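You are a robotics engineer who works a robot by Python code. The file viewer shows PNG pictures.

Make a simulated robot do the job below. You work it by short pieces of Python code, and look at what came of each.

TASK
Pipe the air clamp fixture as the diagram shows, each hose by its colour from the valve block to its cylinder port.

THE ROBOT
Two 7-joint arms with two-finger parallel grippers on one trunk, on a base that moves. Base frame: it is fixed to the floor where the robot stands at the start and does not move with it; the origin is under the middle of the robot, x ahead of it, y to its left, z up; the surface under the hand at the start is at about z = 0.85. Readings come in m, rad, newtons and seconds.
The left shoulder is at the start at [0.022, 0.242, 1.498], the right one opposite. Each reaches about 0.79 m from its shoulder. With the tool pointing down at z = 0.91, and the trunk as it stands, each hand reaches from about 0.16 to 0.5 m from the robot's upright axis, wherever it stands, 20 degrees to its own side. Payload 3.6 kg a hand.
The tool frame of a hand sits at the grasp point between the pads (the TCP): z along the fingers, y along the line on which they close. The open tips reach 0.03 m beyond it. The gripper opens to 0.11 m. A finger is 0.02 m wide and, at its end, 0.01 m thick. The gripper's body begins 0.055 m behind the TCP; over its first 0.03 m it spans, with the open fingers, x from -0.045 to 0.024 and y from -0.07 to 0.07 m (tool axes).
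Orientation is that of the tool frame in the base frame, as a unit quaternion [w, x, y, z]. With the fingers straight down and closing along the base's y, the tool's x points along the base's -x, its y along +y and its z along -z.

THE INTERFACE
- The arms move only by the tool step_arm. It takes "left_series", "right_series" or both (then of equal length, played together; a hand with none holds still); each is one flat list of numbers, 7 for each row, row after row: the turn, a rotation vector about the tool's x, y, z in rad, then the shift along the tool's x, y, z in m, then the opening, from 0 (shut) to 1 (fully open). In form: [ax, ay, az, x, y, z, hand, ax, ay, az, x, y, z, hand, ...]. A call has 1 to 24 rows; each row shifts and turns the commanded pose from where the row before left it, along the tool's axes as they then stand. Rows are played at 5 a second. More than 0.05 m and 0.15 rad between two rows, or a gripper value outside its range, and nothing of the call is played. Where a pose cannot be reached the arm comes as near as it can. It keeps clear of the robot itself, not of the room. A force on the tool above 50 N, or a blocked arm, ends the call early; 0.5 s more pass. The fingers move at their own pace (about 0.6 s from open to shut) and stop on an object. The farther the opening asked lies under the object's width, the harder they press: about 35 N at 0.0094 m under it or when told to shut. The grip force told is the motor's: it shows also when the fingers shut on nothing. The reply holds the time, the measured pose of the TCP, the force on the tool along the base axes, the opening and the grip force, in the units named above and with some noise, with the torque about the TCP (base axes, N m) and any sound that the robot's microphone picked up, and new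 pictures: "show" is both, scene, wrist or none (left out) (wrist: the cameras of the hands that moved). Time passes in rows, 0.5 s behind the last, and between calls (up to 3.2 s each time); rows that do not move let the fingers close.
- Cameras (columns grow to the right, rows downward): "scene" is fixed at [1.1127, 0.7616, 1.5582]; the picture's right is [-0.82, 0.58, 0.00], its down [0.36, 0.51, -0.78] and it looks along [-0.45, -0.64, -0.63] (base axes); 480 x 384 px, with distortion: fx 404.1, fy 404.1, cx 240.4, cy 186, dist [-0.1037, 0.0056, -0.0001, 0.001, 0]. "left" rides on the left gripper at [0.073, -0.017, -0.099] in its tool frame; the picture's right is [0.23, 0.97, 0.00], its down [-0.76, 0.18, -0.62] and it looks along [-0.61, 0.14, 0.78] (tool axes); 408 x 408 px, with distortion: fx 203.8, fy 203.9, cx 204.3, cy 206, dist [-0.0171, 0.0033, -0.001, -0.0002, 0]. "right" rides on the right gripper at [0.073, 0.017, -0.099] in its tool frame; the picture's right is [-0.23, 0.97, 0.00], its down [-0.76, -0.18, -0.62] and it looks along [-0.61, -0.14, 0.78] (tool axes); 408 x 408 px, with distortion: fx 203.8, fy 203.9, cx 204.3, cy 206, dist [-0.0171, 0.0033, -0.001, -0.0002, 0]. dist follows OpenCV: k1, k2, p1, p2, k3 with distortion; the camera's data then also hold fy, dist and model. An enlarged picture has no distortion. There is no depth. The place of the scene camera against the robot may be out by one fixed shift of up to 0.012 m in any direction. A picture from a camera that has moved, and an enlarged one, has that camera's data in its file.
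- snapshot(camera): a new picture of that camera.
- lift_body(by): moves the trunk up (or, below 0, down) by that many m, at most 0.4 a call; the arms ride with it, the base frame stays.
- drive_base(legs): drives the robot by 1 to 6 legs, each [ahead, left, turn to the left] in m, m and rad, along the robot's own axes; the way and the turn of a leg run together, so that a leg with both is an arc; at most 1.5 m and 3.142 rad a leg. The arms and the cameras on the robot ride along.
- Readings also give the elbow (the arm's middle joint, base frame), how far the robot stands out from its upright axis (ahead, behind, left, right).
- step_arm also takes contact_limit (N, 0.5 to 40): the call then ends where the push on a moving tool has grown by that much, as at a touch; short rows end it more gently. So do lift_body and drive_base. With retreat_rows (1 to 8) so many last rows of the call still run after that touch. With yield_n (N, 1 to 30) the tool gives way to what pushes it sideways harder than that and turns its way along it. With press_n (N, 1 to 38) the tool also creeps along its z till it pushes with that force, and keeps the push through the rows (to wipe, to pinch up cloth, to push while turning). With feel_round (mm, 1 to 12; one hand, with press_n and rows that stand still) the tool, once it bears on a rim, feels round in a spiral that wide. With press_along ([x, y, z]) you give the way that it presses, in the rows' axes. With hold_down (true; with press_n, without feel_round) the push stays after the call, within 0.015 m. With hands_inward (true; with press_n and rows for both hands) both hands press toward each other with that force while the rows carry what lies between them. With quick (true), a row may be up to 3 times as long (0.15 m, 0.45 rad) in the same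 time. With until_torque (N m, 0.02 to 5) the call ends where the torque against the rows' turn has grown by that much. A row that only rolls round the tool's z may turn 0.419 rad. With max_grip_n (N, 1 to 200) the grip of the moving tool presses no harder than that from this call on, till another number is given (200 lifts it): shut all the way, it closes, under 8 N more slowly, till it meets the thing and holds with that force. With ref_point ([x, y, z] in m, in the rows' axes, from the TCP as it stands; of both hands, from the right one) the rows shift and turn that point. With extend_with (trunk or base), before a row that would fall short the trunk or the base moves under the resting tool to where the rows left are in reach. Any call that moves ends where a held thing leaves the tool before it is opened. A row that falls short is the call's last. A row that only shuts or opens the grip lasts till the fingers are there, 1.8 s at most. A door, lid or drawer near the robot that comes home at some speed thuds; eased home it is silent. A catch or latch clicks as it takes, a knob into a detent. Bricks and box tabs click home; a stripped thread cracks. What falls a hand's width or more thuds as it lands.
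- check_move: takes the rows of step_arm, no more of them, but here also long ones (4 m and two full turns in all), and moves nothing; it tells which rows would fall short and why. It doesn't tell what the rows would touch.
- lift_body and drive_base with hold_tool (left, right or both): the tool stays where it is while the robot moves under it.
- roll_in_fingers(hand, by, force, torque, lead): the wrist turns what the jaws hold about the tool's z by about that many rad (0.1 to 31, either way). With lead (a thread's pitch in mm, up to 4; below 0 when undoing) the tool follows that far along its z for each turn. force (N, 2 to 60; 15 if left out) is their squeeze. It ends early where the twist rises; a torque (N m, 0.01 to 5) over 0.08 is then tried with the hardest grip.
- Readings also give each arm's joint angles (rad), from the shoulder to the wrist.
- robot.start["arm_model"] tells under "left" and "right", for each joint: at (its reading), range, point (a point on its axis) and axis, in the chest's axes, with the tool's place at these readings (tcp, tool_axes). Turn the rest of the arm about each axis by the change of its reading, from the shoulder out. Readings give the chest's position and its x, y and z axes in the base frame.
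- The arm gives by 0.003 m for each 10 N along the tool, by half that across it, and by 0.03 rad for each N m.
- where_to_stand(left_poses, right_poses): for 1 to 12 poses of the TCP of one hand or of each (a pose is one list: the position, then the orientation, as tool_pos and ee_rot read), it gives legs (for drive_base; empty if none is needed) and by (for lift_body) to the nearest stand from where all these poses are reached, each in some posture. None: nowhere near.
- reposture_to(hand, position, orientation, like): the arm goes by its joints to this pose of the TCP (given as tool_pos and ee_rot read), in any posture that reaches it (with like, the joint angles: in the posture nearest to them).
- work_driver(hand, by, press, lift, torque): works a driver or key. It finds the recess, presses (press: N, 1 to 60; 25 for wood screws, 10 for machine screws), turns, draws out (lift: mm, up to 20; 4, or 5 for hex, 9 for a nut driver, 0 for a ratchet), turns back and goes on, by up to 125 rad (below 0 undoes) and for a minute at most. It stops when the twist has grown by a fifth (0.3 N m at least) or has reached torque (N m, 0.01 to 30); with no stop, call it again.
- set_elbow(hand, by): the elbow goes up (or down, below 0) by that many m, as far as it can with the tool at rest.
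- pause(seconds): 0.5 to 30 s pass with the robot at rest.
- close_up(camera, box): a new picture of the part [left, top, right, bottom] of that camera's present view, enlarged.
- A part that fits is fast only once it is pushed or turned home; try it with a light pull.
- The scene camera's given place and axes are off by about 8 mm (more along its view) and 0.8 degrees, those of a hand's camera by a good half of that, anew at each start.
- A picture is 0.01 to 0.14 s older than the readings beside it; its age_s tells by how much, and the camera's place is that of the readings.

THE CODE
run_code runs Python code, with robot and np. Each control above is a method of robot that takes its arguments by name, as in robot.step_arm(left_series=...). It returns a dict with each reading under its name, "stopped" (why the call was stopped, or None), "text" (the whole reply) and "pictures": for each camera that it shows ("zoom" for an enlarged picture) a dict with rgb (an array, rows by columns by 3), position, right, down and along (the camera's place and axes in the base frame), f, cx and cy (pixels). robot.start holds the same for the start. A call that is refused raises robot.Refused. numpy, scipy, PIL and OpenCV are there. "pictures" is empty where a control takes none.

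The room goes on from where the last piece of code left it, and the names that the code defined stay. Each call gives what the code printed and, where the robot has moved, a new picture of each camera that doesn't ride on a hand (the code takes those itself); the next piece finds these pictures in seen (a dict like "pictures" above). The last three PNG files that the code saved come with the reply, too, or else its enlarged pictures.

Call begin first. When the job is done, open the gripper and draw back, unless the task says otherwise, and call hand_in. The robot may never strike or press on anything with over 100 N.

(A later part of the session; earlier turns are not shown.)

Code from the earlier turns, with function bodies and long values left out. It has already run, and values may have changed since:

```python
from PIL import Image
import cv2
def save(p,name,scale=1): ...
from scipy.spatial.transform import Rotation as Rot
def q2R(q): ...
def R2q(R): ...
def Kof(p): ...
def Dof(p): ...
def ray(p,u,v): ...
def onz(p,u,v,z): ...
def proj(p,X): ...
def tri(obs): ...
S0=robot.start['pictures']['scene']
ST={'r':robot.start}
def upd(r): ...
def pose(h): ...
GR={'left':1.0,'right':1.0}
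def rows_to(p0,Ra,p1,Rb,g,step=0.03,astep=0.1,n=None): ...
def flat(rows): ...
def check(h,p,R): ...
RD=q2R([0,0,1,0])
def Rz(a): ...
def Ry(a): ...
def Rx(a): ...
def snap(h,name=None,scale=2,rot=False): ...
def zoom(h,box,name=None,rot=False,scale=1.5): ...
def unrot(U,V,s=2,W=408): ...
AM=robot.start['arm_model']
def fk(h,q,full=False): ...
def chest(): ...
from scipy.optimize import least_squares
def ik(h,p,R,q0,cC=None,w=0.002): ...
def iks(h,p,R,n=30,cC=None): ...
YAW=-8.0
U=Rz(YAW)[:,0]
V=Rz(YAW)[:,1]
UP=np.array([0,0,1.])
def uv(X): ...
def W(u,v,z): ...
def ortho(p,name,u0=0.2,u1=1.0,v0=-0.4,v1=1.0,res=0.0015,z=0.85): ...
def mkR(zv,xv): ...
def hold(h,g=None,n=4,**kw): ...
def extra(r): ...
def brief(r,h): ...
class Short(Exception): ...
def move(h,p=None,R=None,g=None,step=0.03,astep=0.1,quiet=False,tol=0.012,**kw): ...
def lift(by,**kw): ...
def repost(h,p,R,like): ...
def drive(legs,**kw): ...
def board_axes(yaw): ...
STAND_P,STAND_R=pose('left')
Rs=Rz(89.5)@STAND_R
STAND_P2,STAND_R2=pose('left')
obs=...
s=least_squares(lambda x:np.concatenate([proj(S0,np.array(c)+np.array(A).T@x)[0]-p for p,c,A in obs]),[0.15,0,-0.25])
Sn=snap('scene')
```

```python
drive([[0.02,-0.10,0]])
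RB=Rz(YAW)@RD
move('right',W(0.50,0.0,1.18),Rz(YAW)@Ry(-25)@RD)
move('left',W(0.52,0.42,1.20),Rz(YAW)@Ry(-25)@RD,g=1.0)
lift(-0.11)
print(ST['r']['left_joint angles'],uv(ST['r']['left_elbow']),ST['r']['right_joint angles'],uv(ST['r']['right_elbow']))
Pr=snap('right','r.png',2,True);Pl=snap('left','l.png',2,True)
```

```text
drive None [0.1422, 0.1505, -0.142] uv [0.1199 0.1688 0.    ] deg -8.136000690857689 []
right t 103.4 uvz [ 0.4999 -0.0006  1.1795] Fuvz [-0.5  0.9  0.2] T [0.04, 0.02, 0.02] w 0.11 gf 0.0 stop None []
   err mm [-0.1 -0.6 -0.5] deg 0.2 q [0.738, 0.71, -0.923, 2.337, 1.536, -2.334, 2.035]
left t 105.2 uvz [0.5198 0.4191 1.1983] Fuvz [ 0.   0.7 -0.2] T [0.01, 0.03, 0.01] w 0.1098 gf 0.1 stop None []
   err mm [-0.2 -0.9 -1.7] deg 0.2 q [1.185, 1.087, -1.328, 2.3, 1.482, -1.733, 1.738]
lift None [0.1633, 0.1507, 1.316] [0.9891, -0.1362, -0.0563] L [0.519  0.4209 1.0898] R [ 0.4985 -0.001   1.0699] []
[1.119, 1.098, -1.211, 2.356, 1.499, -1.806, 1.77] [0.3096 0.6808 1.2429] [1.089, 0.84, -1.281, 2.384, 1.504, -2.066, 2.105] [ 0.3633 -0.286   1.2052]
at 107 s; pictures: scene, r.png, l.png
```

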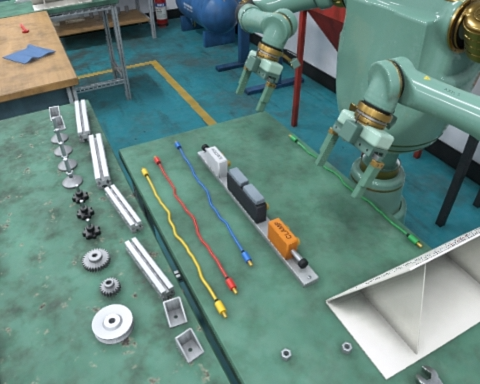

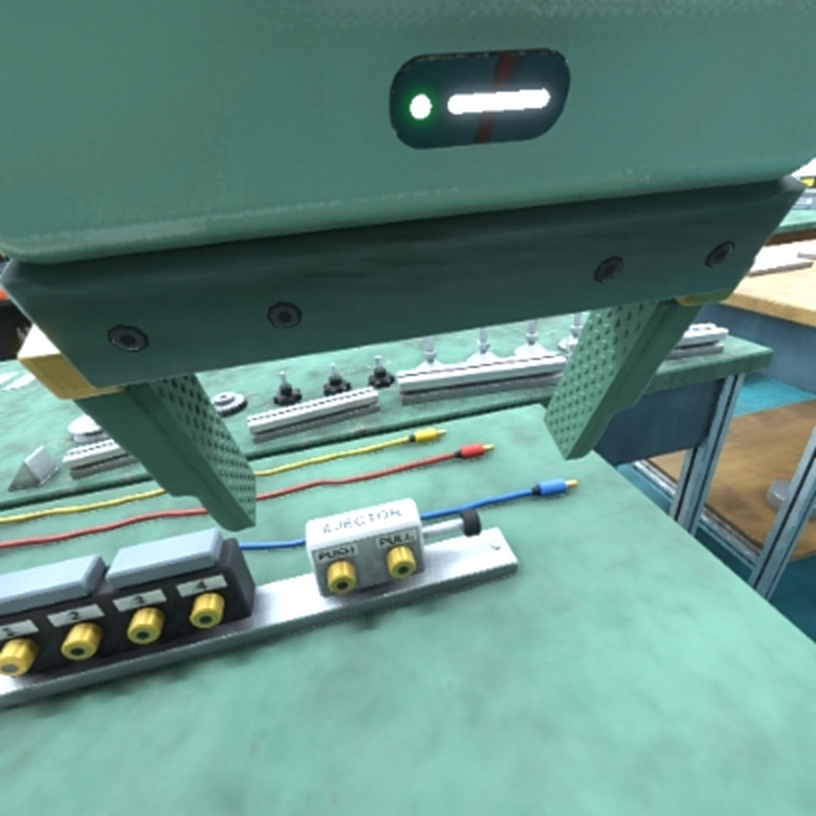

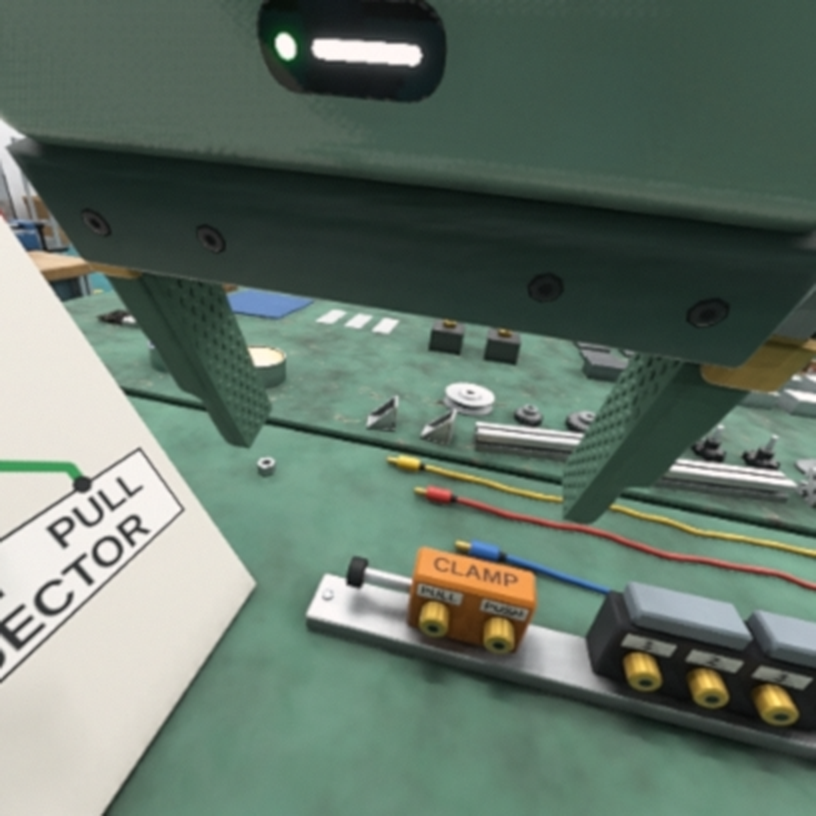

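```python
def onu(p,a,b,u0):
    o,d=ray(p,a,b); return o+d*(u0-o@U)/(d@U)
PORT={}
for n,(a,b) in dict(EPULL=(402,568),EPUSH=(343,583),V4=(207,615),V3=(143,632),V2=(78,649)).items(): PORT[n]=onu(Pr,*unrot(a,b),0.592);print(n,uv(PORT[n]))
for n,(a,b) in dict(CPULL=(433,628),CPUSH=(498,643),V1=(647,682),V2l=(713,698),V3l=(782,715)).items():
    X=onu(Pl,*unrot(a,b),0.592);print(n,uv(X))
    if not n.endswith('l'): PORT[n]=X
from scipy import ndimage as ndi
def find_hole(zp,guess):
    im=zp['rgb'].astype(float);im=ndi.gaussian_filter(im,(1,1,0))
    br=((im[...,0]+im[...,1])/2-im[...,2])/(im.sum(2)/3+10)
    m=(br>0.45)&(im[...,0]>im[...,1]*0.8)
    lab,n=ndi.label(~m)
    best=None
    for i in range(1,n+1):
        mm=lab==i;a=mm.sum()
        if a<80 or a>12000 or mm[0].any() or mm[-1].any() or mm[:,0].any() or mm[:,-1].any(): continue
        cs,_=cv2.findContours(mm.astype(np.uint8),cv2.RETR_EXTERNAL,cv2.CHAIN_APPROX_NONE);c=max(cs,key=len)
        if len(c)<15: continue
        e=cv2.fitEllipse(c);ae=np.pi*e[1][0]*e[1][1]/4
        if abs(cv2.contourArea(c)/ae-1)>0.04: continue
        d=np.hypot(e[0][0]-guess[0],e[0][1]-guess[1])
        if best is None or d<best[0]: best=(d,e)
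    return best
OBS=[]
def survey(h,names=None,tiles=None):
    p=snap(h);tp,tR=pose(h)
    for n,X in PORT.items():
        if names and n not in names: continue
        if (X-p['position'])@p['along']<0.05: continue
        a,b=proj(p,X)[0]
        if not(12<a<396 and 12<b<245): continue
        x0=int(np.clip(a-34,0,340));y0=int(np.clip(b-34,0,340))
        zp=zoom(h,[x0,y0,x0+68,y0+68]);g=proj(zp,X)[0]
        f=find_hole(zp,g);im=zp['rgb'].copy()
        ok=f is not None and f[0]<60
        if ok:
            cv2.ellipse(im,f[1],(255,0,0),1)
            OBS.append(dict(h=h,n=n,zp={k:v for k,v in zp.items() if k!='rgb'},px=f[1][0],ax=f[1][1],tp=tp,tR=tR))
        if tiles is not None:
            cx,cy=np.clip(g,80,327).astype(int);t=np.ascontiguousarray(im[cy-80:cy+80,cx-80:cx+80][::-1,::-1]);cv2.putText(t,n+('' if ok else ' X'),(2,12),0,0.45,(255,255,255),1);tiles.append(t)
def sheet(tiles,name,cols=6):
    if not tiles: return
    hh,ww=tiles[0].shape[:2];rows=(len(tiles)+cols-1)//cols;im=np.zeros((rows*hh,cols*ww,3),np.uint8)
    for i,t in enumerate(tiles): im[i//cols*hh:(i//cols+1)*hh,i%cols*ww:(i%cols+1)*ww]=t
    Image.fromarray(im).save(name)
T=[];survey('right',tiles=T);survey('left',tiles=T);sheet(T,'t.png')
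```

```text
EPULL [0.592  0.0005 0.8999]
EPUSH [0.592 0.042 0.899]
V4 [0.592  0.1319 0.8992]
V3 [0.592  0.1725 0.8974]
V2 [0.592  0.2125 0.8959]
CPULL [0.592  0.3969 0.8913]
CPUSH [0.592  0.3536 0.8934]
V1 [0.592  0.26   0.8931]
V2l [0.592  0.2215 0.8941]
V3l [0.592  0.1829 0.8949]
at 107 s; pictures: t.png
```

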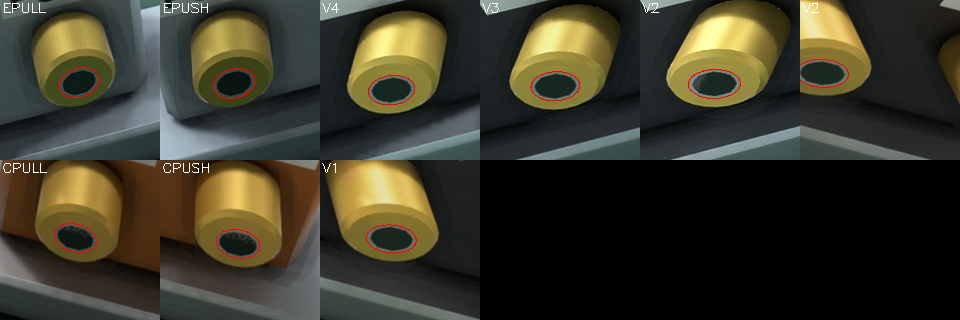

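```python
def TRo(yaw=0,pitch=0,roll=0): return Rz(YAW+yaw)@Rx(roll)@Ry(-pitch)@RD
def survey(h,names=None,tiles=None,lim=110):
    p=snap(h);tp,tR=pose(h)
    for n,X in PORT.items():
        if names and n not in names: continue
        if (X-p['position'])@p['along']<0.05: continue
        a,b=proj(p,X)[0]
        if not(12<a<396 and 12<b<235): continue
        x0=int(np.clip(a-34,0,340));y0=int(np.clip(b-34,0,340))
        zp=zoom(h,[x0,y0,x0+68,y0+68]);g=proj(zp,X)[0]
        f=find_hole(zp,g);im=zp['rgb'].copy()
        ok=f is not None and f[0]<0.016/np.linalg.norm(X-p['position'])*zp['f']
        if ok:
            cv2.ellipse(im,f[1],(255,0,0),1);g=np.array(f[1][0])
            OBS.append(dict(h=h,n=n,zp={k:v for k,v in zp.items() if k!='rgb'},px=f[1][0],ax=f[1][1],tp=tp,tR=tR,t=ST['r']['clock']))
        if tiles is not None:
            cx,cy=np.clip(g,80,327).astype(int);t=np.ascontiguousarray(im[cy-80:cy+80,cx-80:cx+80][::-1,::-1]);t=cv2.resize(t,(110,110),interpolation=cv2.INTER_AREA);cv2.putText(t,n+('' if ok else ' X'),(2,12),0,0.45,(255,255,255),1);tiles.append(t)
def settle(h,n=2):
    return upd(robot.step_arm(**{h+'_series':flat([[0,0,0,0,0,0,GR[h]]]*n)},show='none'))
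OBS.clear()
T=[];settle('left');survey('left',tiles=T);survey('right',tiles=T)
move('left',W(0.55,0.55,1.16),TRo(0,25))
views=[(W(0.52,0.03,0.98),TRo(0,25)),(W(0.54,0.05,0.96),TRo(0,45)),(W(0.53,-0.02,0.97),TRo(35,25)),(W(0.55,0.12,0.97),TRo(30,10)),(W(0.53,0.2,0.98),TRo(20,35)),(W(0.52,0.16,0.98),TRo(-25,20)),(W(0.52,0.1,0.98),TRo(0,20,25)),(W(0.54,0.0,0.98),TRo(0,20,-20))]
for p,R in views:
    c=check('right',p,R)
    if 'every row' not in c: print('skip',c);continue
    move('right',p,R,quiet=True);settle('right');survey('right',tiles=T)
sheet(T,'t.png',10);print(len(OBS))
```

```text
left t 109.2 uvz [0.5517 0.5502 1.1597] Fuvz [-0.   0.2 -0.2] T [0.0, -0.04, -0.01] w 0.1098 gf 0.1 stop None []
   err mm [ 1.7  0.2 -0.3] deg 0.27 q [1.194, 1.391, -1.035, 2.136, 1.772, -1.651, 1.225]
45
at 127 s; pictures: scene, t.png
```

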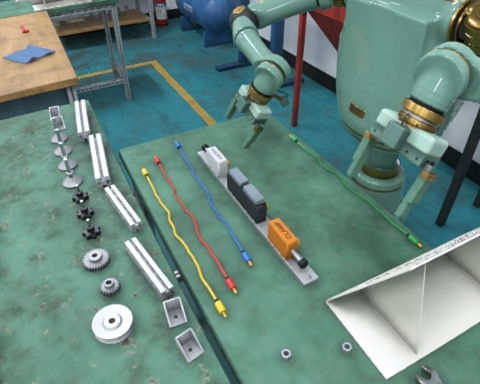

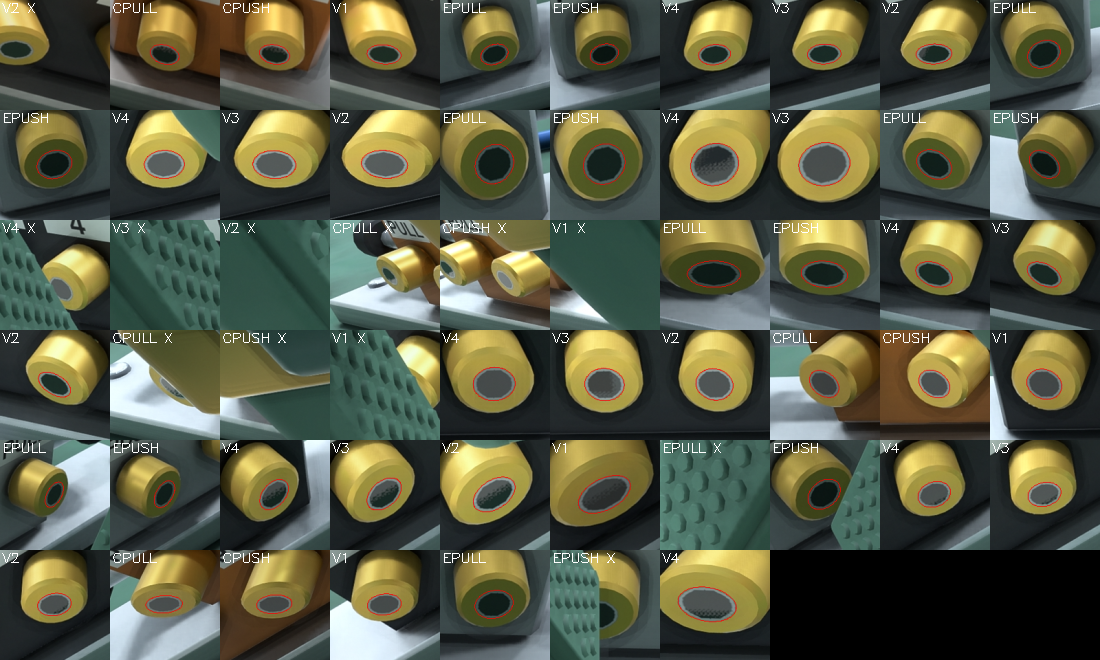

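```python
move('right',W(0.55,-0.2,1.08),TRo(0,20))
BOARD=np.array([W(u,0.545+0.148*t,0.85+0.262*t) for u in np.linspace(0.18,0.61,23) for t in np.linspace(0,1,16)])
def segd(P,a,b):
    t=np.clip((P-a)@(b-a)/((b-a)@(b-a)),0,1);return np.linalg.norm(P-a-t[:,None]*(b-a),axis=1).min()
def clear(h='left',q=None):
    c,C=chest();P,RR,pts,ax=fk(h,ST['r'][h+'_joint angles'] if q is None else q,True)
    sh=c+C@pts[1];el=c+C@pts[3];wr=c+C@pts[5];tp=c+C@P
    return np.round([segd(BOARD,sh,el),segd(BOARD,el,wr),segd(BOARD,wr,tp)],3)
T=[]
views=[(W(0.54,0.38,1.04),TRo(0,25)),(W(0.53,0.33,0.98),TRo(0,25)),(W(0.54,0.30,0.97),TRo(0,45)),(W(0.53,0.36,0.97),TRo(-30,25)),(W(0.55,0.25,0.97),TRo(-30,10)),(W(0.53,0.15,0.98),TRo(-20,35)),(W(0.52,0.2,0.98),TRo(25,20)),(W(0.52,0.22,0.98),TRo(0,20,-25)),(W(0.54,0.33,0.98),TRo(0,20,20))]
for p,R in views:
    c=check('left',p,R)
    if 'every row' not in c: print('skip',c);continue
    move('left',p,R,quiet=True);settle('left');survey('left',tiles=T);cl=clear();print(cl,uv(ST['r']['left_elbow']))
    if cl.min()<0.09: break
sheet(T,'t.png',10);print(len(OBS))
```

```text
right t 129.0 uvz [ 0.5509 -0.2005  1.0807] Fuvz [ 0.8 -0.1  0.1] T [0.0, 0.01, -0.02] w 0.11 gf 0.1 stop None []
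   err mm [ 0.9 -0.5  0.7] deg 0.51 q [1.225, 1.361, -1.319, 2.084, 1.604, -1.447, 1.182]
[0.104 0.104 0.239] [0.3426 0.6427 1.2054]
[0.1   0.1   0.249] [0.3536 0.6046 1.1587]
[0.104 0.104 0.272] [0.3451 0.5845 1.1277]
[0.106 0.106 0.223] [0.3331 0.6535 1.2115]
[0.183 0.183 0.319] [0.4261 0.5326 1.2026]
[0.214 0.214 0.416] [0.4225 0.4741 1.1593]
[0.226 0.226 0.371] [0.4279 0.4574 1.153 ]
[0.12  0.12  0.349] [0.3611 0.5718 1.138 ]
[0.164 0.164 0.252] [0.4123 0.5461 1.1872]
89
at 149 s; pictures: scene, t.png
```

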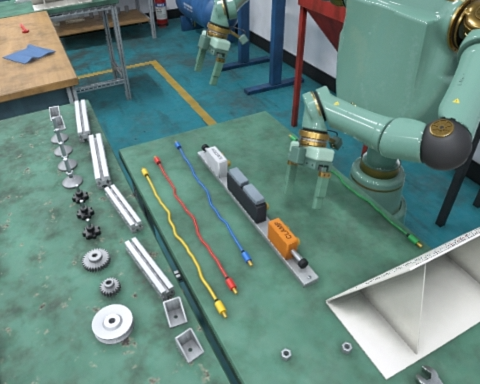

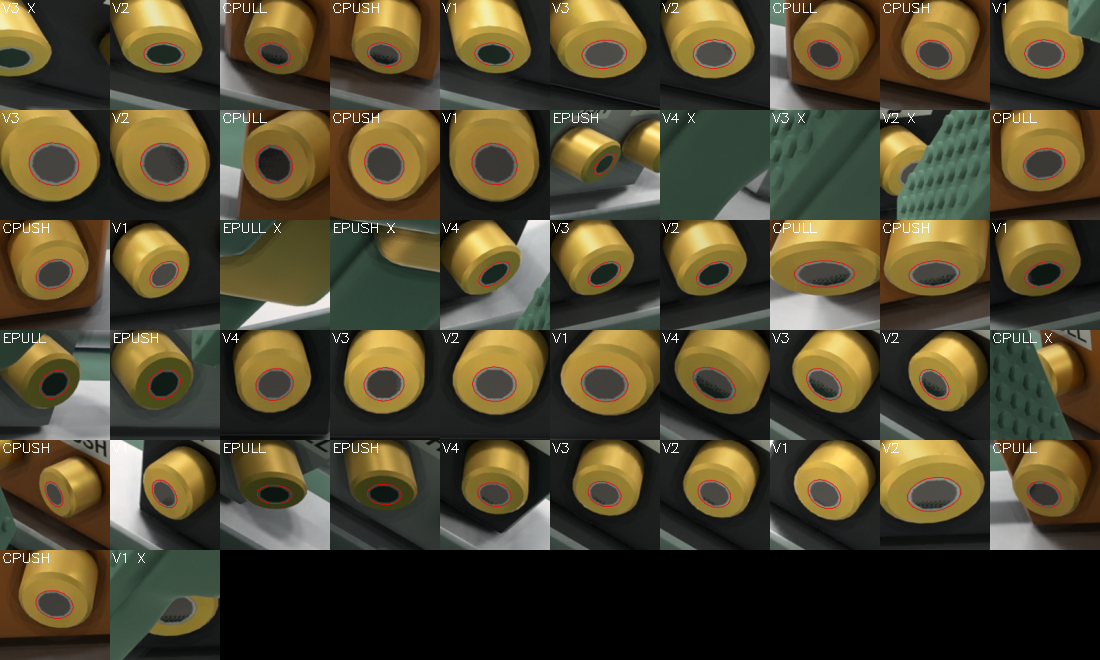

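```python
names=['EPULL','EPUSH','V4','V3','V2','V1','CPUSH','CPULL']
CAL={'left':np.zeros(6),'right':np.zeros(6)}
def fix(p,h,c=None):
    c=CAL[h] if c is None else c
    A=np.stack([p['right'],p['down'],p['along']],1)
    Uu,_,Vt=np.linalg.svd(A);A=Uu@Vt
    A2=A@Rot.from_rotvec(c[3:6]).as_matrix();q=dict(p)
    q['position']=np.array(p['position'])+A@c[:3];q['right'],q['down'],q['along']=A2.T
    return q
def resid(x,obs):
    out=[]
    for o in obs:
        c=x[:6] if o['h']=='left' else x[6:12]
        X=x[12+3*names.index(o['n']):][:3]
        p=fix(o['zp'],o['h'],c);d=X-p['position'];zc=d@p['along']
        e=np.array([d@p['right']/zc*p['f']+p['cx'],d@p['down']/zc*p['f']+p['cy']])-o['px']
        out.append(e*zc/p['f']*1000)
    return np.concatenate(out)
x0=np.r_[np.zeros(12),np.concatenate([PORT[n] for n in names])]
s=least_squares(lambda x:np.r_[resid(x,OBS),x[:12]*np.array([50]*3+[25]*3+[50]*3+[25]*3)],x0,loss='soft_l1',f_scale=0.6)
rr=resid(s.x,OBS).reshape(-1,2);print('rms mm',np.sqrt((rr**2).mean()),np.abs(rr).max())
print('left',s.x[:3]*1000,np.degrees(s.x[3:6]));print('right',s.x[6:9]*1000,np.degrees(s.x[9:12]))
for i,n in enumerate(names): print(n,uv(s.x[12+3*i:15+3*i]))
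import itertools
for k,g in itertools.groupby(zip(OBS,rr),key=lambda a:(a[0]['h'],a[0]['t'])):
    g=list(g);print(k,len(g),np.round(np.mean([b for a,b in g],0),2),np.round(np.std([b for a,b in g],0),2))
print('hole dia',np.median([max(o['ax'])/o['zp']['f']*((PORT[o['n']]-o['zp']['position'])@o['zp']['along']) for o in OBS]))
```

```text
rms mm 0.575856507485158 2.727403869067752
left [-1.924   5.3064  1.971 ] [ 1.3124  0.024  -0.9187]
right [ 1.4081  5.0505 -0.0726] [ 0.4987  0.0099 -0.2427]
EPULL [0.5982 0.0003 0.8941]
EPUSH [0.5973 0.0443 0.8938]
V4 [0.5955 0.1375 0.894 ]
V3 [0.5939 0.177  0.8945]
V2 [0.5929 0.2167 0.8948]
V1 [0.5921 0.2566 0.8945]
CPUSH [0.5905 0.3491 0.894 ]
CPULL [0.5899 0.393  0.8938]
('left', 107.5) 3 [-0.   -0.58] [0.15 0.21]
('right', 107.5) 5 [ 0.42 -0.19] [0.11 0.14]
('right', 111.0) 5 [-0.76  0.41] [0.22 0.07]
('right', 112.7) 4 [0.17 0.07] [0.36 0.1 ]
('right', 115.3) 2 [0.31 0.29] [0.07 0.01]
('right', 117.3) 5 [ 1.05 -0.16] [0.39 0.11]
('right', 119.3) 6 [-0.3  -0.02] [0.27 0.14]
('right', 122.0) 6 [ 0.06 -0.6 ] [0.22 0.17]
('right', 124.4) 7 [-0.19  0.45] [0.24 0.24]
('right', 126.9) 2 [-0.49 -0.34] [0.23 0.11]
('left', 131.3) 4 [-0.3 -0.1] [0.46 0.07]
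('left', 132.9) 5 [0.45 0.13] [0.14 0.08]
('left', 135.4) 5 [1.58 0.7 ] [0.77 0.13]
('left', 137.8) 4 [-0.01  0.29] [0.19 0.55]
('left', 139.5) 6 [-0.33  0.61] [0.31 0.39]
('left', 141.5) 6 [ 0.39 -0.86] [0.23 0.16]
('left', 144.2) 5 [-0.4   0.02] [0.13 0.42]
('left', 146.4) 6 [-0.6  -0.15] [0.25 0.4 ]
('left', 148.8) 3 [-0.04 -0.17] [0.08 0.3 ]
hole dia 0.009700761248798177
at 149 s; pictures: none, as the robot has not moved
```

```python
def resid2(x,obs):
    out=[]
    for o in obs:
        L=o['h']=='left'
        c=x[:6] if L else x[6:12]
        X=x[12+3*names.index(o['n']):][:3]+(x[38:41] if L else -x[38:41])
        fs=1+(x[36] if L else x[37])
        p=fix(o['zp'],o['h'],c);d=X-p['position'];zc=d@p['along']
        e=np.array([d@p['right']/zc*p['f']*fs+p['cx'],d@p['down']/zc*p['f']*fs+p['cy']])-o['px']
        out.append(e*zc/p['f']*1000)
    return np.concatenate(out)
for wf,wo in [(1e4,100),(30,1e5),(30,100)]:
    s2=least_squares(lambda x:np.r_[resid2(x,OBS),x[:12]*np.array([50]*3+[25]*3+[50]*3+[25]*3),x[36:38]*wf,x[38:]*wo],np.r_[s.x,np.zeros(5)],loss='soft_l1',f_scale=0.6)
    rr=resid2(s2.x,OBS).reshape(-1,2);print('rms mm',np.sqrt((rr**2).mean()),np.abs(rr).max())
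    print(' left',s2.x[:3]*1000,np.degrees(s2.x[3:6]),' right',s2.x[6:9]*1000,np.degrees(s2.x[9:12]),s2.x[36:])
    print(' ',[np.round(uv(s2.x[12+3*i:15+3*i]),4).tolist() for i in [0,2,5,7]])
# noise of the camera pose between pictures at rest
for i in range(4):
    p=snap('right');print(p['position'],p['along'])
```

```text
rms mm 0.5518572401698112 2.239836686035137
 left [-1.3573  3.6729  1.8341] [ 1.1433 -0.0463 -0.8657]  right [1.8895 6.1542 0.1366] [ 0.5783 -0.0179 -0.2196] [-0.     -0.     -0.0006  0.0001 -0.0008]
  [[0.5979, 0.0007, 0.8941], [0.5953, 0.1377, 0.8939], [0.5924, 0.2567, 0.8942], [0.5901, 0.3934, 0.8937]]
rms mm 0.5514522576912798 2.2328590466234743
 left [-2.8854  4.4179  5.7433] [ 1.1041  0.264  -0.8939]  right [1.6571 4.4948 1.4935] [ 0.3558 -0.0492 -0.2726] [-0.0213 -0.0097 -0.      0.     -0.    ]
  [[0.5979, 0.0003, 0.8942], [0.5953, 0.1375, 0.894], [0.5919, 0.2566, 0.8946], [0.5896, 0.393, 0.8937]]
rms mm 0.5201409150194468 1.7811384425322148
 left [-2.5546  2.5577  6.4573] [ 0.904   0.2415 -0.8324]  right [2.2069 5.8893 1.1898] [ 0.4999 -0.0831 -0.2468] [-0.0262 -0.0062 -0.0008  0.     -0.0008]
  [[0.5976, 0.0007, 0.8942], [0.5951, 0.1376, 0.894], [0.5922, 0.2567, 0.8942], [0.5897, 0.3934, 0.8936]]
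[ 0.4171 -0.244   1.1476] [ 0.814  -0.2503 -0.5241]
[ 0.4171 -0.244   1.1476] [ 0.814  -0.2503 -0.5241]
[ 0.4171 -0.244   1.1476] [ 0.814  -0.2503 -0.5241]
[ 0.4171 -0.244   1.1476] [ 0.814  -0.2503 -0.5241]
at 149 s; pictures: none, as the robot has not moved
```

```python
CAL['left']=s.x[:6].copy();CAL['right']=s.x[6:12].copy()
for i,n in enumerate(names): PORT[n]=s.x[12+3*i:15+3*i].copy()
PP=np.array([PORT[n] for n in names]);cf=np.polyfit([uv(p)[1] for p in PP],[uv(p)[0] for p in PP],1);FY=-np.degrees(np.arctan(cf[0]));print('fixture yaw rel',FY)
AX=Rz(YAW+FY)[:,0];LAT=Rz(YAW+FY)[:,1]
def csnap(h,name=None,scale=2,rot=True): return fix(snap(h,name,scale,rot),h)
def czoom(h,X,half=34,name=None,rot=True,scale=2):
    p=csnap(h);a,b=proj(p,X)[0];x0=int(np.clip(a-half,0,408-2*half));y0=int(np.clip(b-half,0,408-2*half))
    return fix(zoom(h,[x0,y0,x0+2*half,y0+2*half],name,rot,scale),h)
def simpath(h,poses,q=None,n=6,verbose=True):
    q=np.array(ST['r'][h+'_joint angles'] if q is None else q,float);c,C=chest()
    P,RR=fk(h,q);p0=c+C@P;Ra=C@RR;rg=np.array(AM[h]['range'])
    for p,R in poses:
        rv=Rot.from_matrix(Ra.T@R).as_rotvec();worst=0;cl=9
        for t in np.linspace(0,1,n+1)[1:]:
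            q,e=ik(h,p0*(1-t)+p*t,Ra@Rot.from_rotvec(rv*t).as_matrix(),q);worst=max(worst,e);cl=min(cl,clear(h,q).min())
        if verbose: print('  ',np.round(q,2),'err',round(worst,4),'margin',round(min((q-rg[:,0]).min(),(rg[:,1]-q).min()),2),'elbow',np.round(uv(c+C@fk(h,q,True)[2][3]),2),'clear',cl)
        p0,Ra=p,R
    return q
simpath('right',[(W(0.40,-0.05,0.98),TRo(90)),(W(0.32,-0.03,0.881),TRo(90)),(W(0.55,0.0,0.917),TRo(181))])
```

```text
fixture yaw rel 1.2590251333705789
   [ 1.08  1.04 -1.58  2.37  1.57 -1.74  0.34] err 0.0 margin 0.14 elbow [ 0.32 -0.32  1.22] clear 0.609
   [ 0.77  0.94 -1.72  2.32  1.08 -1.62  0.45] err 0.0 margin 0.2 elbow [ 0.29 -0.31  1.16] clear 0.576
   [ 1.14  0.64 -1.58  1.67  1.61 -1.57 -1.61] err 0.0 margin 0.85 elbow [ 0.4  -0.23  1.19] clear 0.549
at 149 s; pictures: none, as the robot has not moved
```

```python
move('left',W(0.58,0.40,1.08),TRo(0,15),quiet=True);print(clear())
move('right',W(0.42,-0.08,1.02),TRo(90),g=0.4,quiet=True)
move('right',W(0.325,-0.03,0.94),TRo(90));settle('right')
Pg=csnap('right','r.png')
Zg=czoom('right',W(0.32,-0.025,0.858),50,'z.png')
```

```text
[0.142 0.142 0.239]
right t 155.3 uvz [ 0.3247 -0.0272  0.9404] Fuvz [-0.2 -0.6 -0.1] T [-0.01, 0.01, -0.01] w 0.044 gf 0.1 stop None []
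   err mm [-0.3  2.8  0.4] deg 0.18 q [0.911, 0.981, -1.7, 2.492, 1.3, -1.777, 0.562]
at 156 s; pictures: scene, r.png, z.png
```

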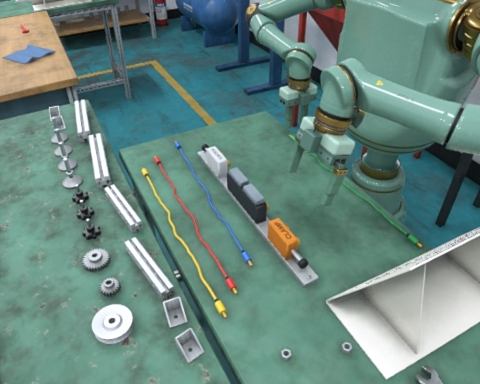

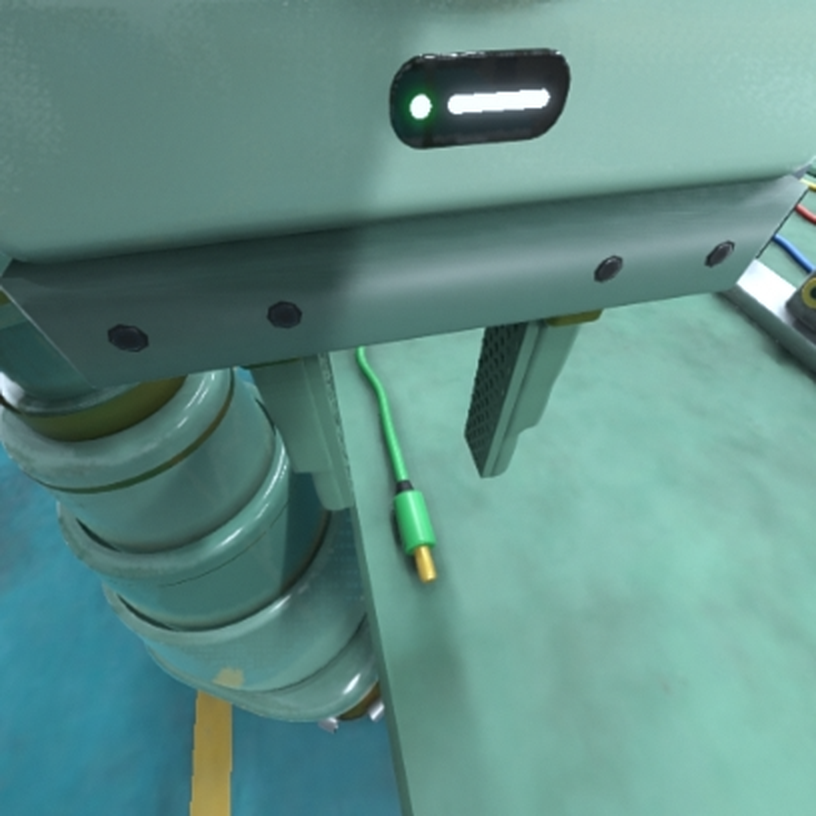

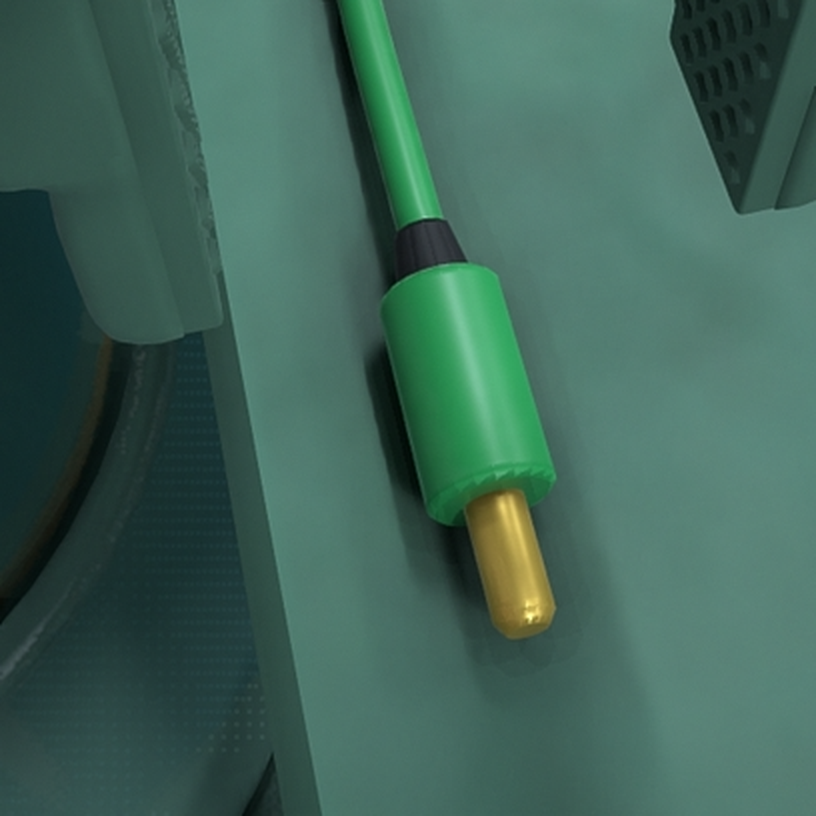

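```python
pts=dict(l0=(381,308),l1=(427,510),r0=(499,276),r1=(557,478),tip=(526,622),sl=(491,622),sr=(556,607),sh=(492,494),h0=(397,227),h1=(442,218))
X={k:uv(onz(Zg,*unrot(*v),0.859)) for k,v in pts.items()}
for k in X: print(k,X[k])
print('dia',np.linalg.norm(X['l0']-X['r0']),np.linalg.norm(X['l1']-X['r1']),'stem',np.linalg.norm(X['sl']-X['sr']),'len',np.linalg.norm((X['l0']+X['r0']-X['l1']-X['r1'])/2))
move('right',W(0.38,-0.03,0.90),TRo(90),g=0.25,quiet=True)
move('right',W(0.38,-0.03,0.872),TRo(90),step=0.0015,contact_limit=3)
hold('right')
```

```text
l0 [ 0.3201 -0.0134  0.859 ]
l1 [ 0.3203 -0.0377  0.859 ]
r0 [ 0.3348 -0.0125  0.859 ]
r1 [ 0.3351 -0.0375  0.859 ]
tip [ 0.3279 -0.0514  0.859 ]
sl [ 0.3243 -0.0506  0.859 ]
sr [ 0.3314 -0.0507  0.859 ]
sh [ 0.3277 -0.0376  0.859 ]
h0 [ 0.3242 -0.0034  0.859 ]
h1 [ 0.3298 -0.0034  0.859 ]
dia 0.014672636262651953 0.014841663828667306 stem 0.007077282062752896 len 0.024664679278782423
right t 160.4 uvz [ 0.3802 -0.0334  0.8799] Fuvz [-0.4  1.1  0.9] T [-0.02, 0.02, 0.03] w 0.027 gf 0.2 stop stopped in row 15 (right hand): the force on the tool changed by as much as was asked; the commanded pose now lies on the row's line, as far along as the tool got ["stopped in row 15 (right hand): the force on the tool changed by as much as was asked; the commanded pose now lies on the row's line, as far along as the tool got"]
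   err mm [ 0.2 -3.4  7.9] deg 0.29 q [0.869, 0.915, -1.66, 2.19, 1.229, -1.569, 0.3]
right t 161.3 uvz [ 0.3802 -0.0334  0.8799] Fuvz [-0.8 -1.1  0.8] T [0.02, 0.02, 0.04] w 0.027 gf 0.9 stop None []
at 161 s; pictures: scene
```

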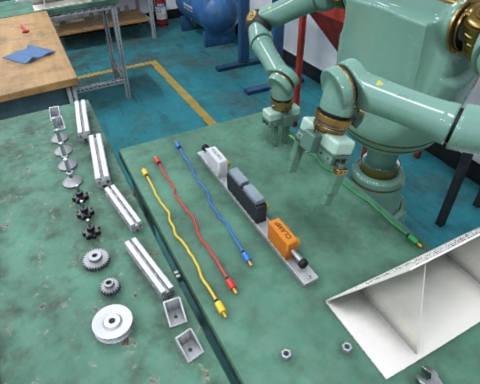

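```python
def brief(r,h):
    p=np.array(r[h+'_tool_pos']);F=np.array(r[h+'_contact_force'])
    print(h,'t',r.get('clock'),'uvz',uv(p),'Fuvz',np.round(uv(F),1),'T',r[h+'_torque'],'w',r[h+'_gripper_width'],'gf',r[h+'_gripper_force'],[x[:150] for x in extra(r)] or '', (r['stopped'] or '')[:30])
def avgpose(h,n=2):
    ps=[];qs=[]
    for i in range(n):
        r=upd(robot.step_arm(**{h+'_series':flat([[0,0,0,0,0,0,GR[h]]])},show='none'));ps.append(r[h+'_tool_pos']);qs.append(q2R(r[h+'_ee_rot']))
    return np.mean(ps,0),Rot.from_matrix(np.array(qs)).mean().as_matrix()
def fine(h,p,R,tol=0.0005,it=3,verbose=True):
    for i in range(it+1):
        p0,Ra=avgpose(h);e=p-p0;a=Rot.from_matrix(Ra.T@R).as_rotvec()
        if (np.linalg.norm(e)<tol and np.linalg.norm(a)<0.005) or i==it: break
        if np.linalg.norm(e)>0.015: raise Short('fine: too far')
        upd(robot.step_arm(**{h+'_series':flat([list(a)+list(Ra.T@e)+[GR[h]]])},show='none'))
    if verbose: print('fine',h,'err mm',np.round(uv(-e)*1000,2),'deg',np.round(np.degrees(a),2))
move('right',W(0.38,-0.03,0.91),TRo(90),g=0.3,quiet=True)
Rp=TRo(90.5)
move('right',W(0.3276,-0.0235,0.91),Rp,quiet=True);fine('right',W(0.3276,-0.0235,0.91),Rp)
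move('right',W(0.3276,-0.0235,0.8815),Rp,step=0.005,contact_limit=4);fine('right',W(0.3276,-0.0235,0.8815),Rp)
hold('right',0.0,n=5)
gp,gR=avgpose('right');print(uv(gp))
Zh0=czoom('right',gp+gR@[0.015,0,0.024],45,'a.png')
move('right',W(0.36,-0.0235,0.93),Rp,step=0.01)
gp2,gR2=avgpose('right')
Zh1=czoom('right',gp2+gR2@[0.015,0,0.024],45,'b.png')
```

```text
fine right err mm [0.54 0.19 0.15] deg [-0.25 -0.06  0.12]
right t 168.7 uvz [ 0.3263 -0.0235  0.8814] Fuvz [0.2 0.3 0.2] T [0.03, 0.01, -0.01] w 0.033 gf 0.1  
   err mm [-1.3 -0.  -0.1] deg 0.28 q [0.791, 0.923, -1.721, 2.318, 1.114, -1.641, 0.454]
fine right err mm [-0.26 -0.22 -1.05] deg [ 0.04 -0.57  0.21]
right t 173.9 uvz [ 0.3277 -0.0236  0.8801] Fuvz [-0.1 -0.   0.5] T [-0.01, 0.0, 0.0] w 0.0135 gf 34.6  
[ 0.3277 -0.0237  0.8801]
right t 176.1 uvz [ 0.3622 -0.0228  0.931 ] Fuvz [-0.2 -0.   0. ] T [-0.04, 0.0, -0.01] w 0.0135 gf 35.1  
   err mm [2.2 0.7 1. ] deg 0.52 q [0.939, 0.942, -1.649, 2.372, 1.361, -1.726, 0.447]
at 177 s; pictures: scene, a.png, b.png
```

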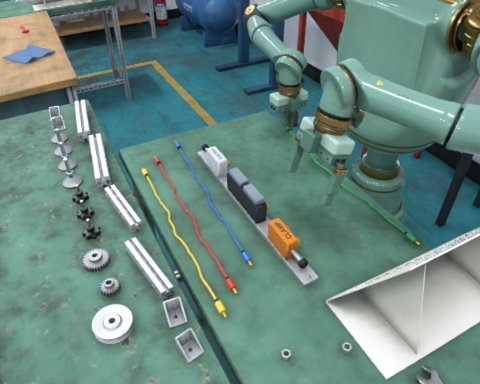

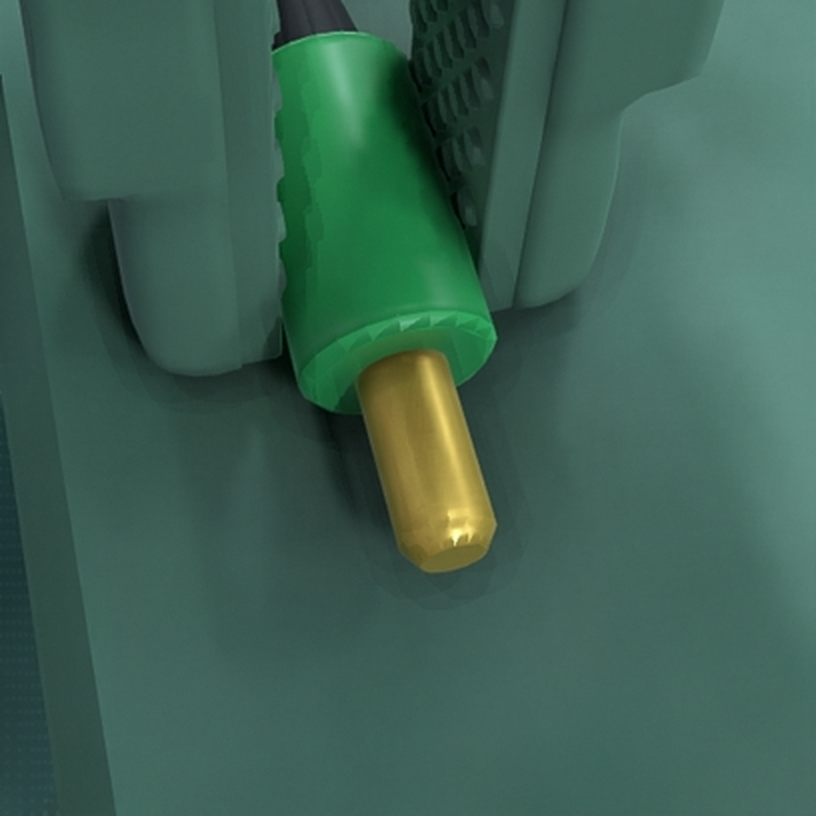

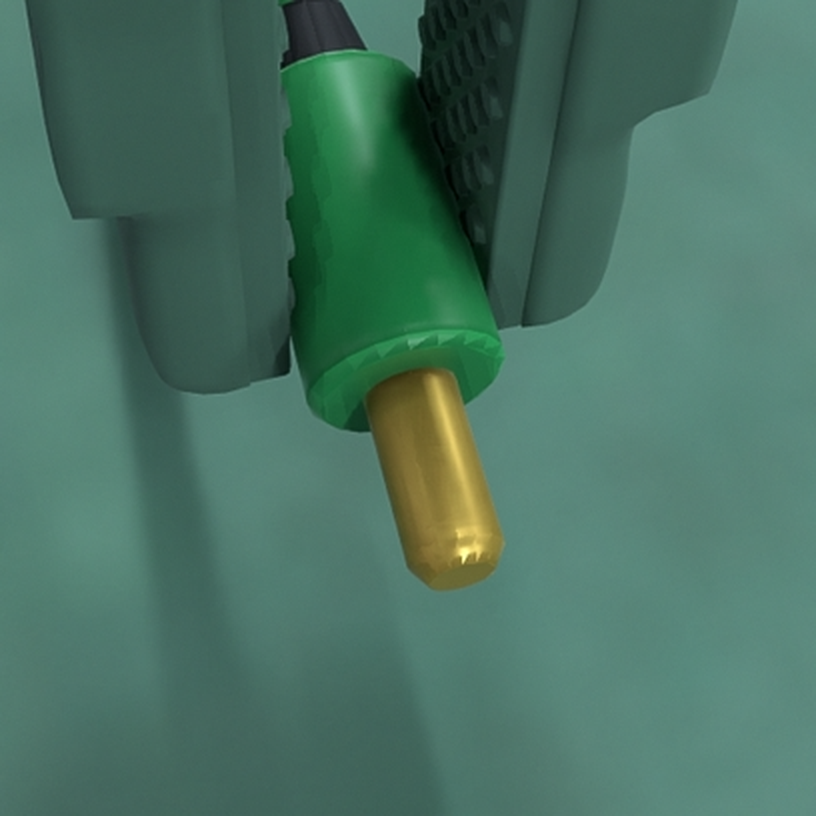

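```python
def intool(zp,px,tp,tR,ztool):
    o,d=ray(zp,*px);o=tR.T@(o-tp);d=tR.T@d
    return o+d*(ztool-o[2])/d[2]
zt=gp[2]-0.8575
print('tip',intool(Zh1,unrot(461,576),gp2,gR2,zt),intool(Zh0,unrot(452,558),gp,gR,zt),'shoulder',intool(Zh1,unrot(410,388),gp2,gR2,zt))
TIP={'right':np.array([0.0295,0,zt])}
RI=TRo(180+FY)
def tcp_for(h,port,gap,R=None,dl=0,dz=0):
    R=RI if R is None else R
    return PORT[port]-gap*AX+dl*LAT+dz*UP-R@TIP[h]
move('right',W(0.47,-0.02,0.94),TRo(135),step=0.015,astep=0.06,quiet=True)
move('right',tcp_for('right','EPULL',0.03),RI,step=0.015,astep=0.06,quiet=True)
move('right',tcp_for('right','EPULL',0.008),RI,step=0.005);fine('right',tcp_for('right','EPULL',0.008),RI)
Zr=czoom('right',PORT['EPULL']-0.008*AX,45,'a.png')
print(check('left',W(0.53,0.16,0.96),TRo(-70,40)))
simpath('left',[(W(0.53,0.16,0.96),TRo(-70,40))])
```

```text
tip [ 0.0288 -0.0005  0.0226] [ 0.0277 -0.0001  0.0226] shoulder [ 0.0147 -0.0005  0.0226]
right t 184.5 uvz [ 0.5608 -0.0011  0.9172] Fuvz [0.6 0.6 0. ] T [-0.02, -0.01, 0.02] w 0.0135 gf 35.1  
   err mm [ 0.1 -0.6  0.5] deg 0.12 q [1.112, 0.628, -1.511, 1.641, 1.614, -1.625, -1.628]
fine right err mm [ 1.16 -2.2  -0.65] deg [-0.33  0.25  0.09]
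every row is in reach
   [ 0.9   0.51 -1.37  1.84  1.16 -1.01  0.32] err 0.0 margin 0.68 elbow [0.38 0.54 1.13] clear 0.11
at 189 s; pictures: scene, a.png
```

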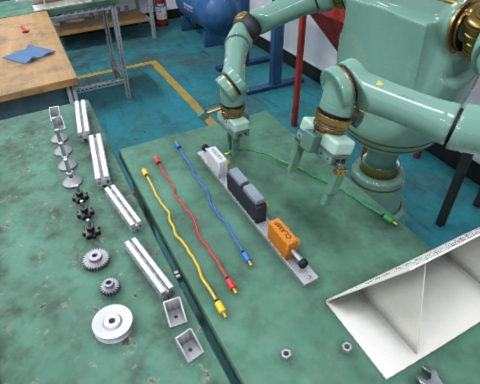

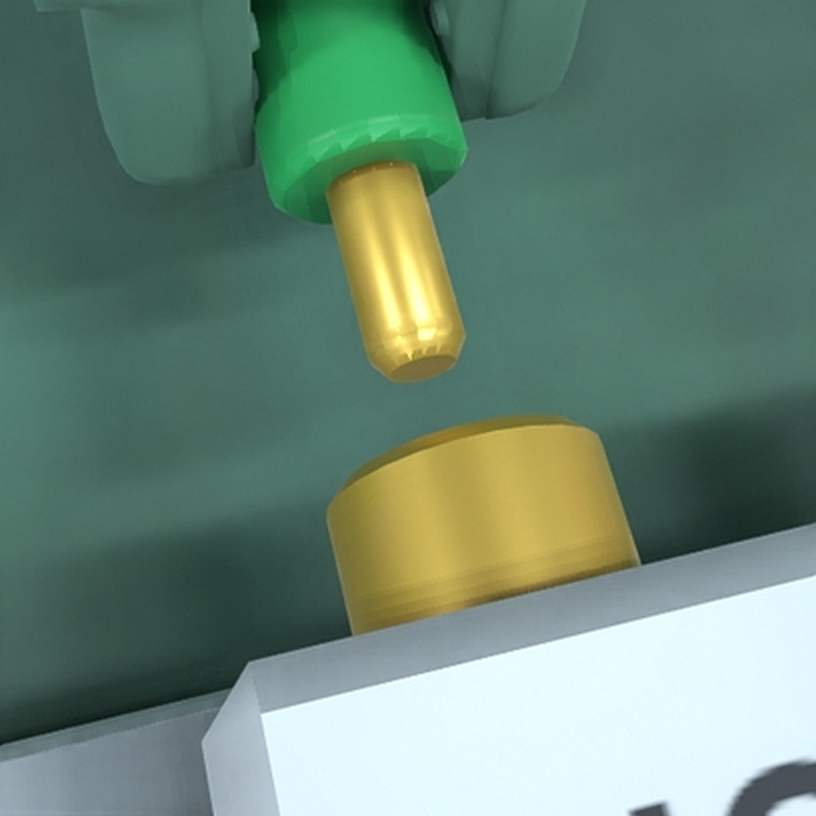

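```python
tgt=tcp_for('right','EPULL',0.008)
def st(h,d=np.zeros(3),n=1,**kw):
    p0,Ra=pose(h)
    r=upd(robot.step_arm(**{h+'_series':flat([[0,0,0]+list(Ra.T@(np.array(d)/n))+[GR[h]]]*n)},show='none',**kw));return r
for i in range(5):
    r=st('right');print(r['clock'],np.round(uv(pose('right')[0]-tgt)*1000,1),r['right_ee_rot'],r['right_joint angles'],r['chest position'])
print('step +1mm v')
for k in range(3):
    r=st('right',0.001*V);print(r['clock'],np.round(uv(pose('right')[0]-tgt)*1000,1),r['right_joint angles'])
    r=st('right');print(r['clock'],np.round(uv(pose('right')[0]-tgt)*1000,1))
move('left',W(0.53,0.16,0.96),TRo(-70,40),g=0.8);settle('left')
print(np.round(uv(pose('right')[0]-tgt)*1000,1))
Zl=czoom('left',PORT['EPULL']-0.015*AX,34,'b.png')
Zr=czoom('right',PORT['EPULL']-0.008*AX,45,'a.png')
```

```text
188.8 [ 1.2 -2.2 -0.6] [-0.003, 0.998, -0.058, -0.002] [1.11, 0.628, -1.506, 1.63, 1.621, -1.618, -1.644] [0.1649, 0.151, 1.3131]
189.1 [ 1.2 -2.2 -0.6] [-0.003, 0.998, -0.058, -0.002] [1.11, 0.628, -1.506, 1.63, 1.621, -1.618, -1.644] [0.1649, 0.151, 1.3131]
189.4 [ 1.1 -2.1 -0.6] [-0.003, 0.998, -0.058, -0.002] [1.11, 0.628, -1.506, 1.63, 1.621, -1.618, -1.644] [0.1649, 0.151, 1.3131]
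189.7 [ 1.2 -2.2 -0.6] [-0.003, 0.998, -0.058, -0.002] [1.11, 0.628, -1.506, 1.63, 1.621, -1.618, -1.644] [0.1649, 0.151, 1.3131]
190.0 [ 1.2 -2.2 -0.6] [-0.003, 0.998, -0.058, -0.002] [1.11, 0.628, -1.506, 1.63, 1.621, -1.618, -1.644] [0.1649, 0.151, 1.3131]
step +1mm v
190.5 [ 0.4 -0.9 -1. ] [1.108, 0.628, -1.508, 1.63, 1.62, -1.616, -1.642]
191.0 [ 0.7 -0.8 -0.7]
191.4 [ 0.3  0.7 -1. ] [1.11, 0.623, -1.508, 1.628, 1.62, -1.618, -1.641]
191.7 [ 0.2  0.4 -1.1]
192.2 [-0.   4.1  0.6] [1.11, 0.62, -1.508, 1.628, 1.621, -1.62, -1.635]
192.5 [0.1 4.2 0.6]
left t 195.7 uvz [0.5283 0.1609 0.959 ] Fuvz [ 0.5  0.2 -0.6] T [-0.02, 0.05, -0.03] w 0.088 gf 0.1  
   err mm [-1.7  0.9 -1. ] deg 0.37 q [0.88, 0.51, -1.342, 1.843, 1.162, -1.025, 0.307]
[0.1 4.  0.6]
at 196 s; pictures: scene, b.png, a.png
```

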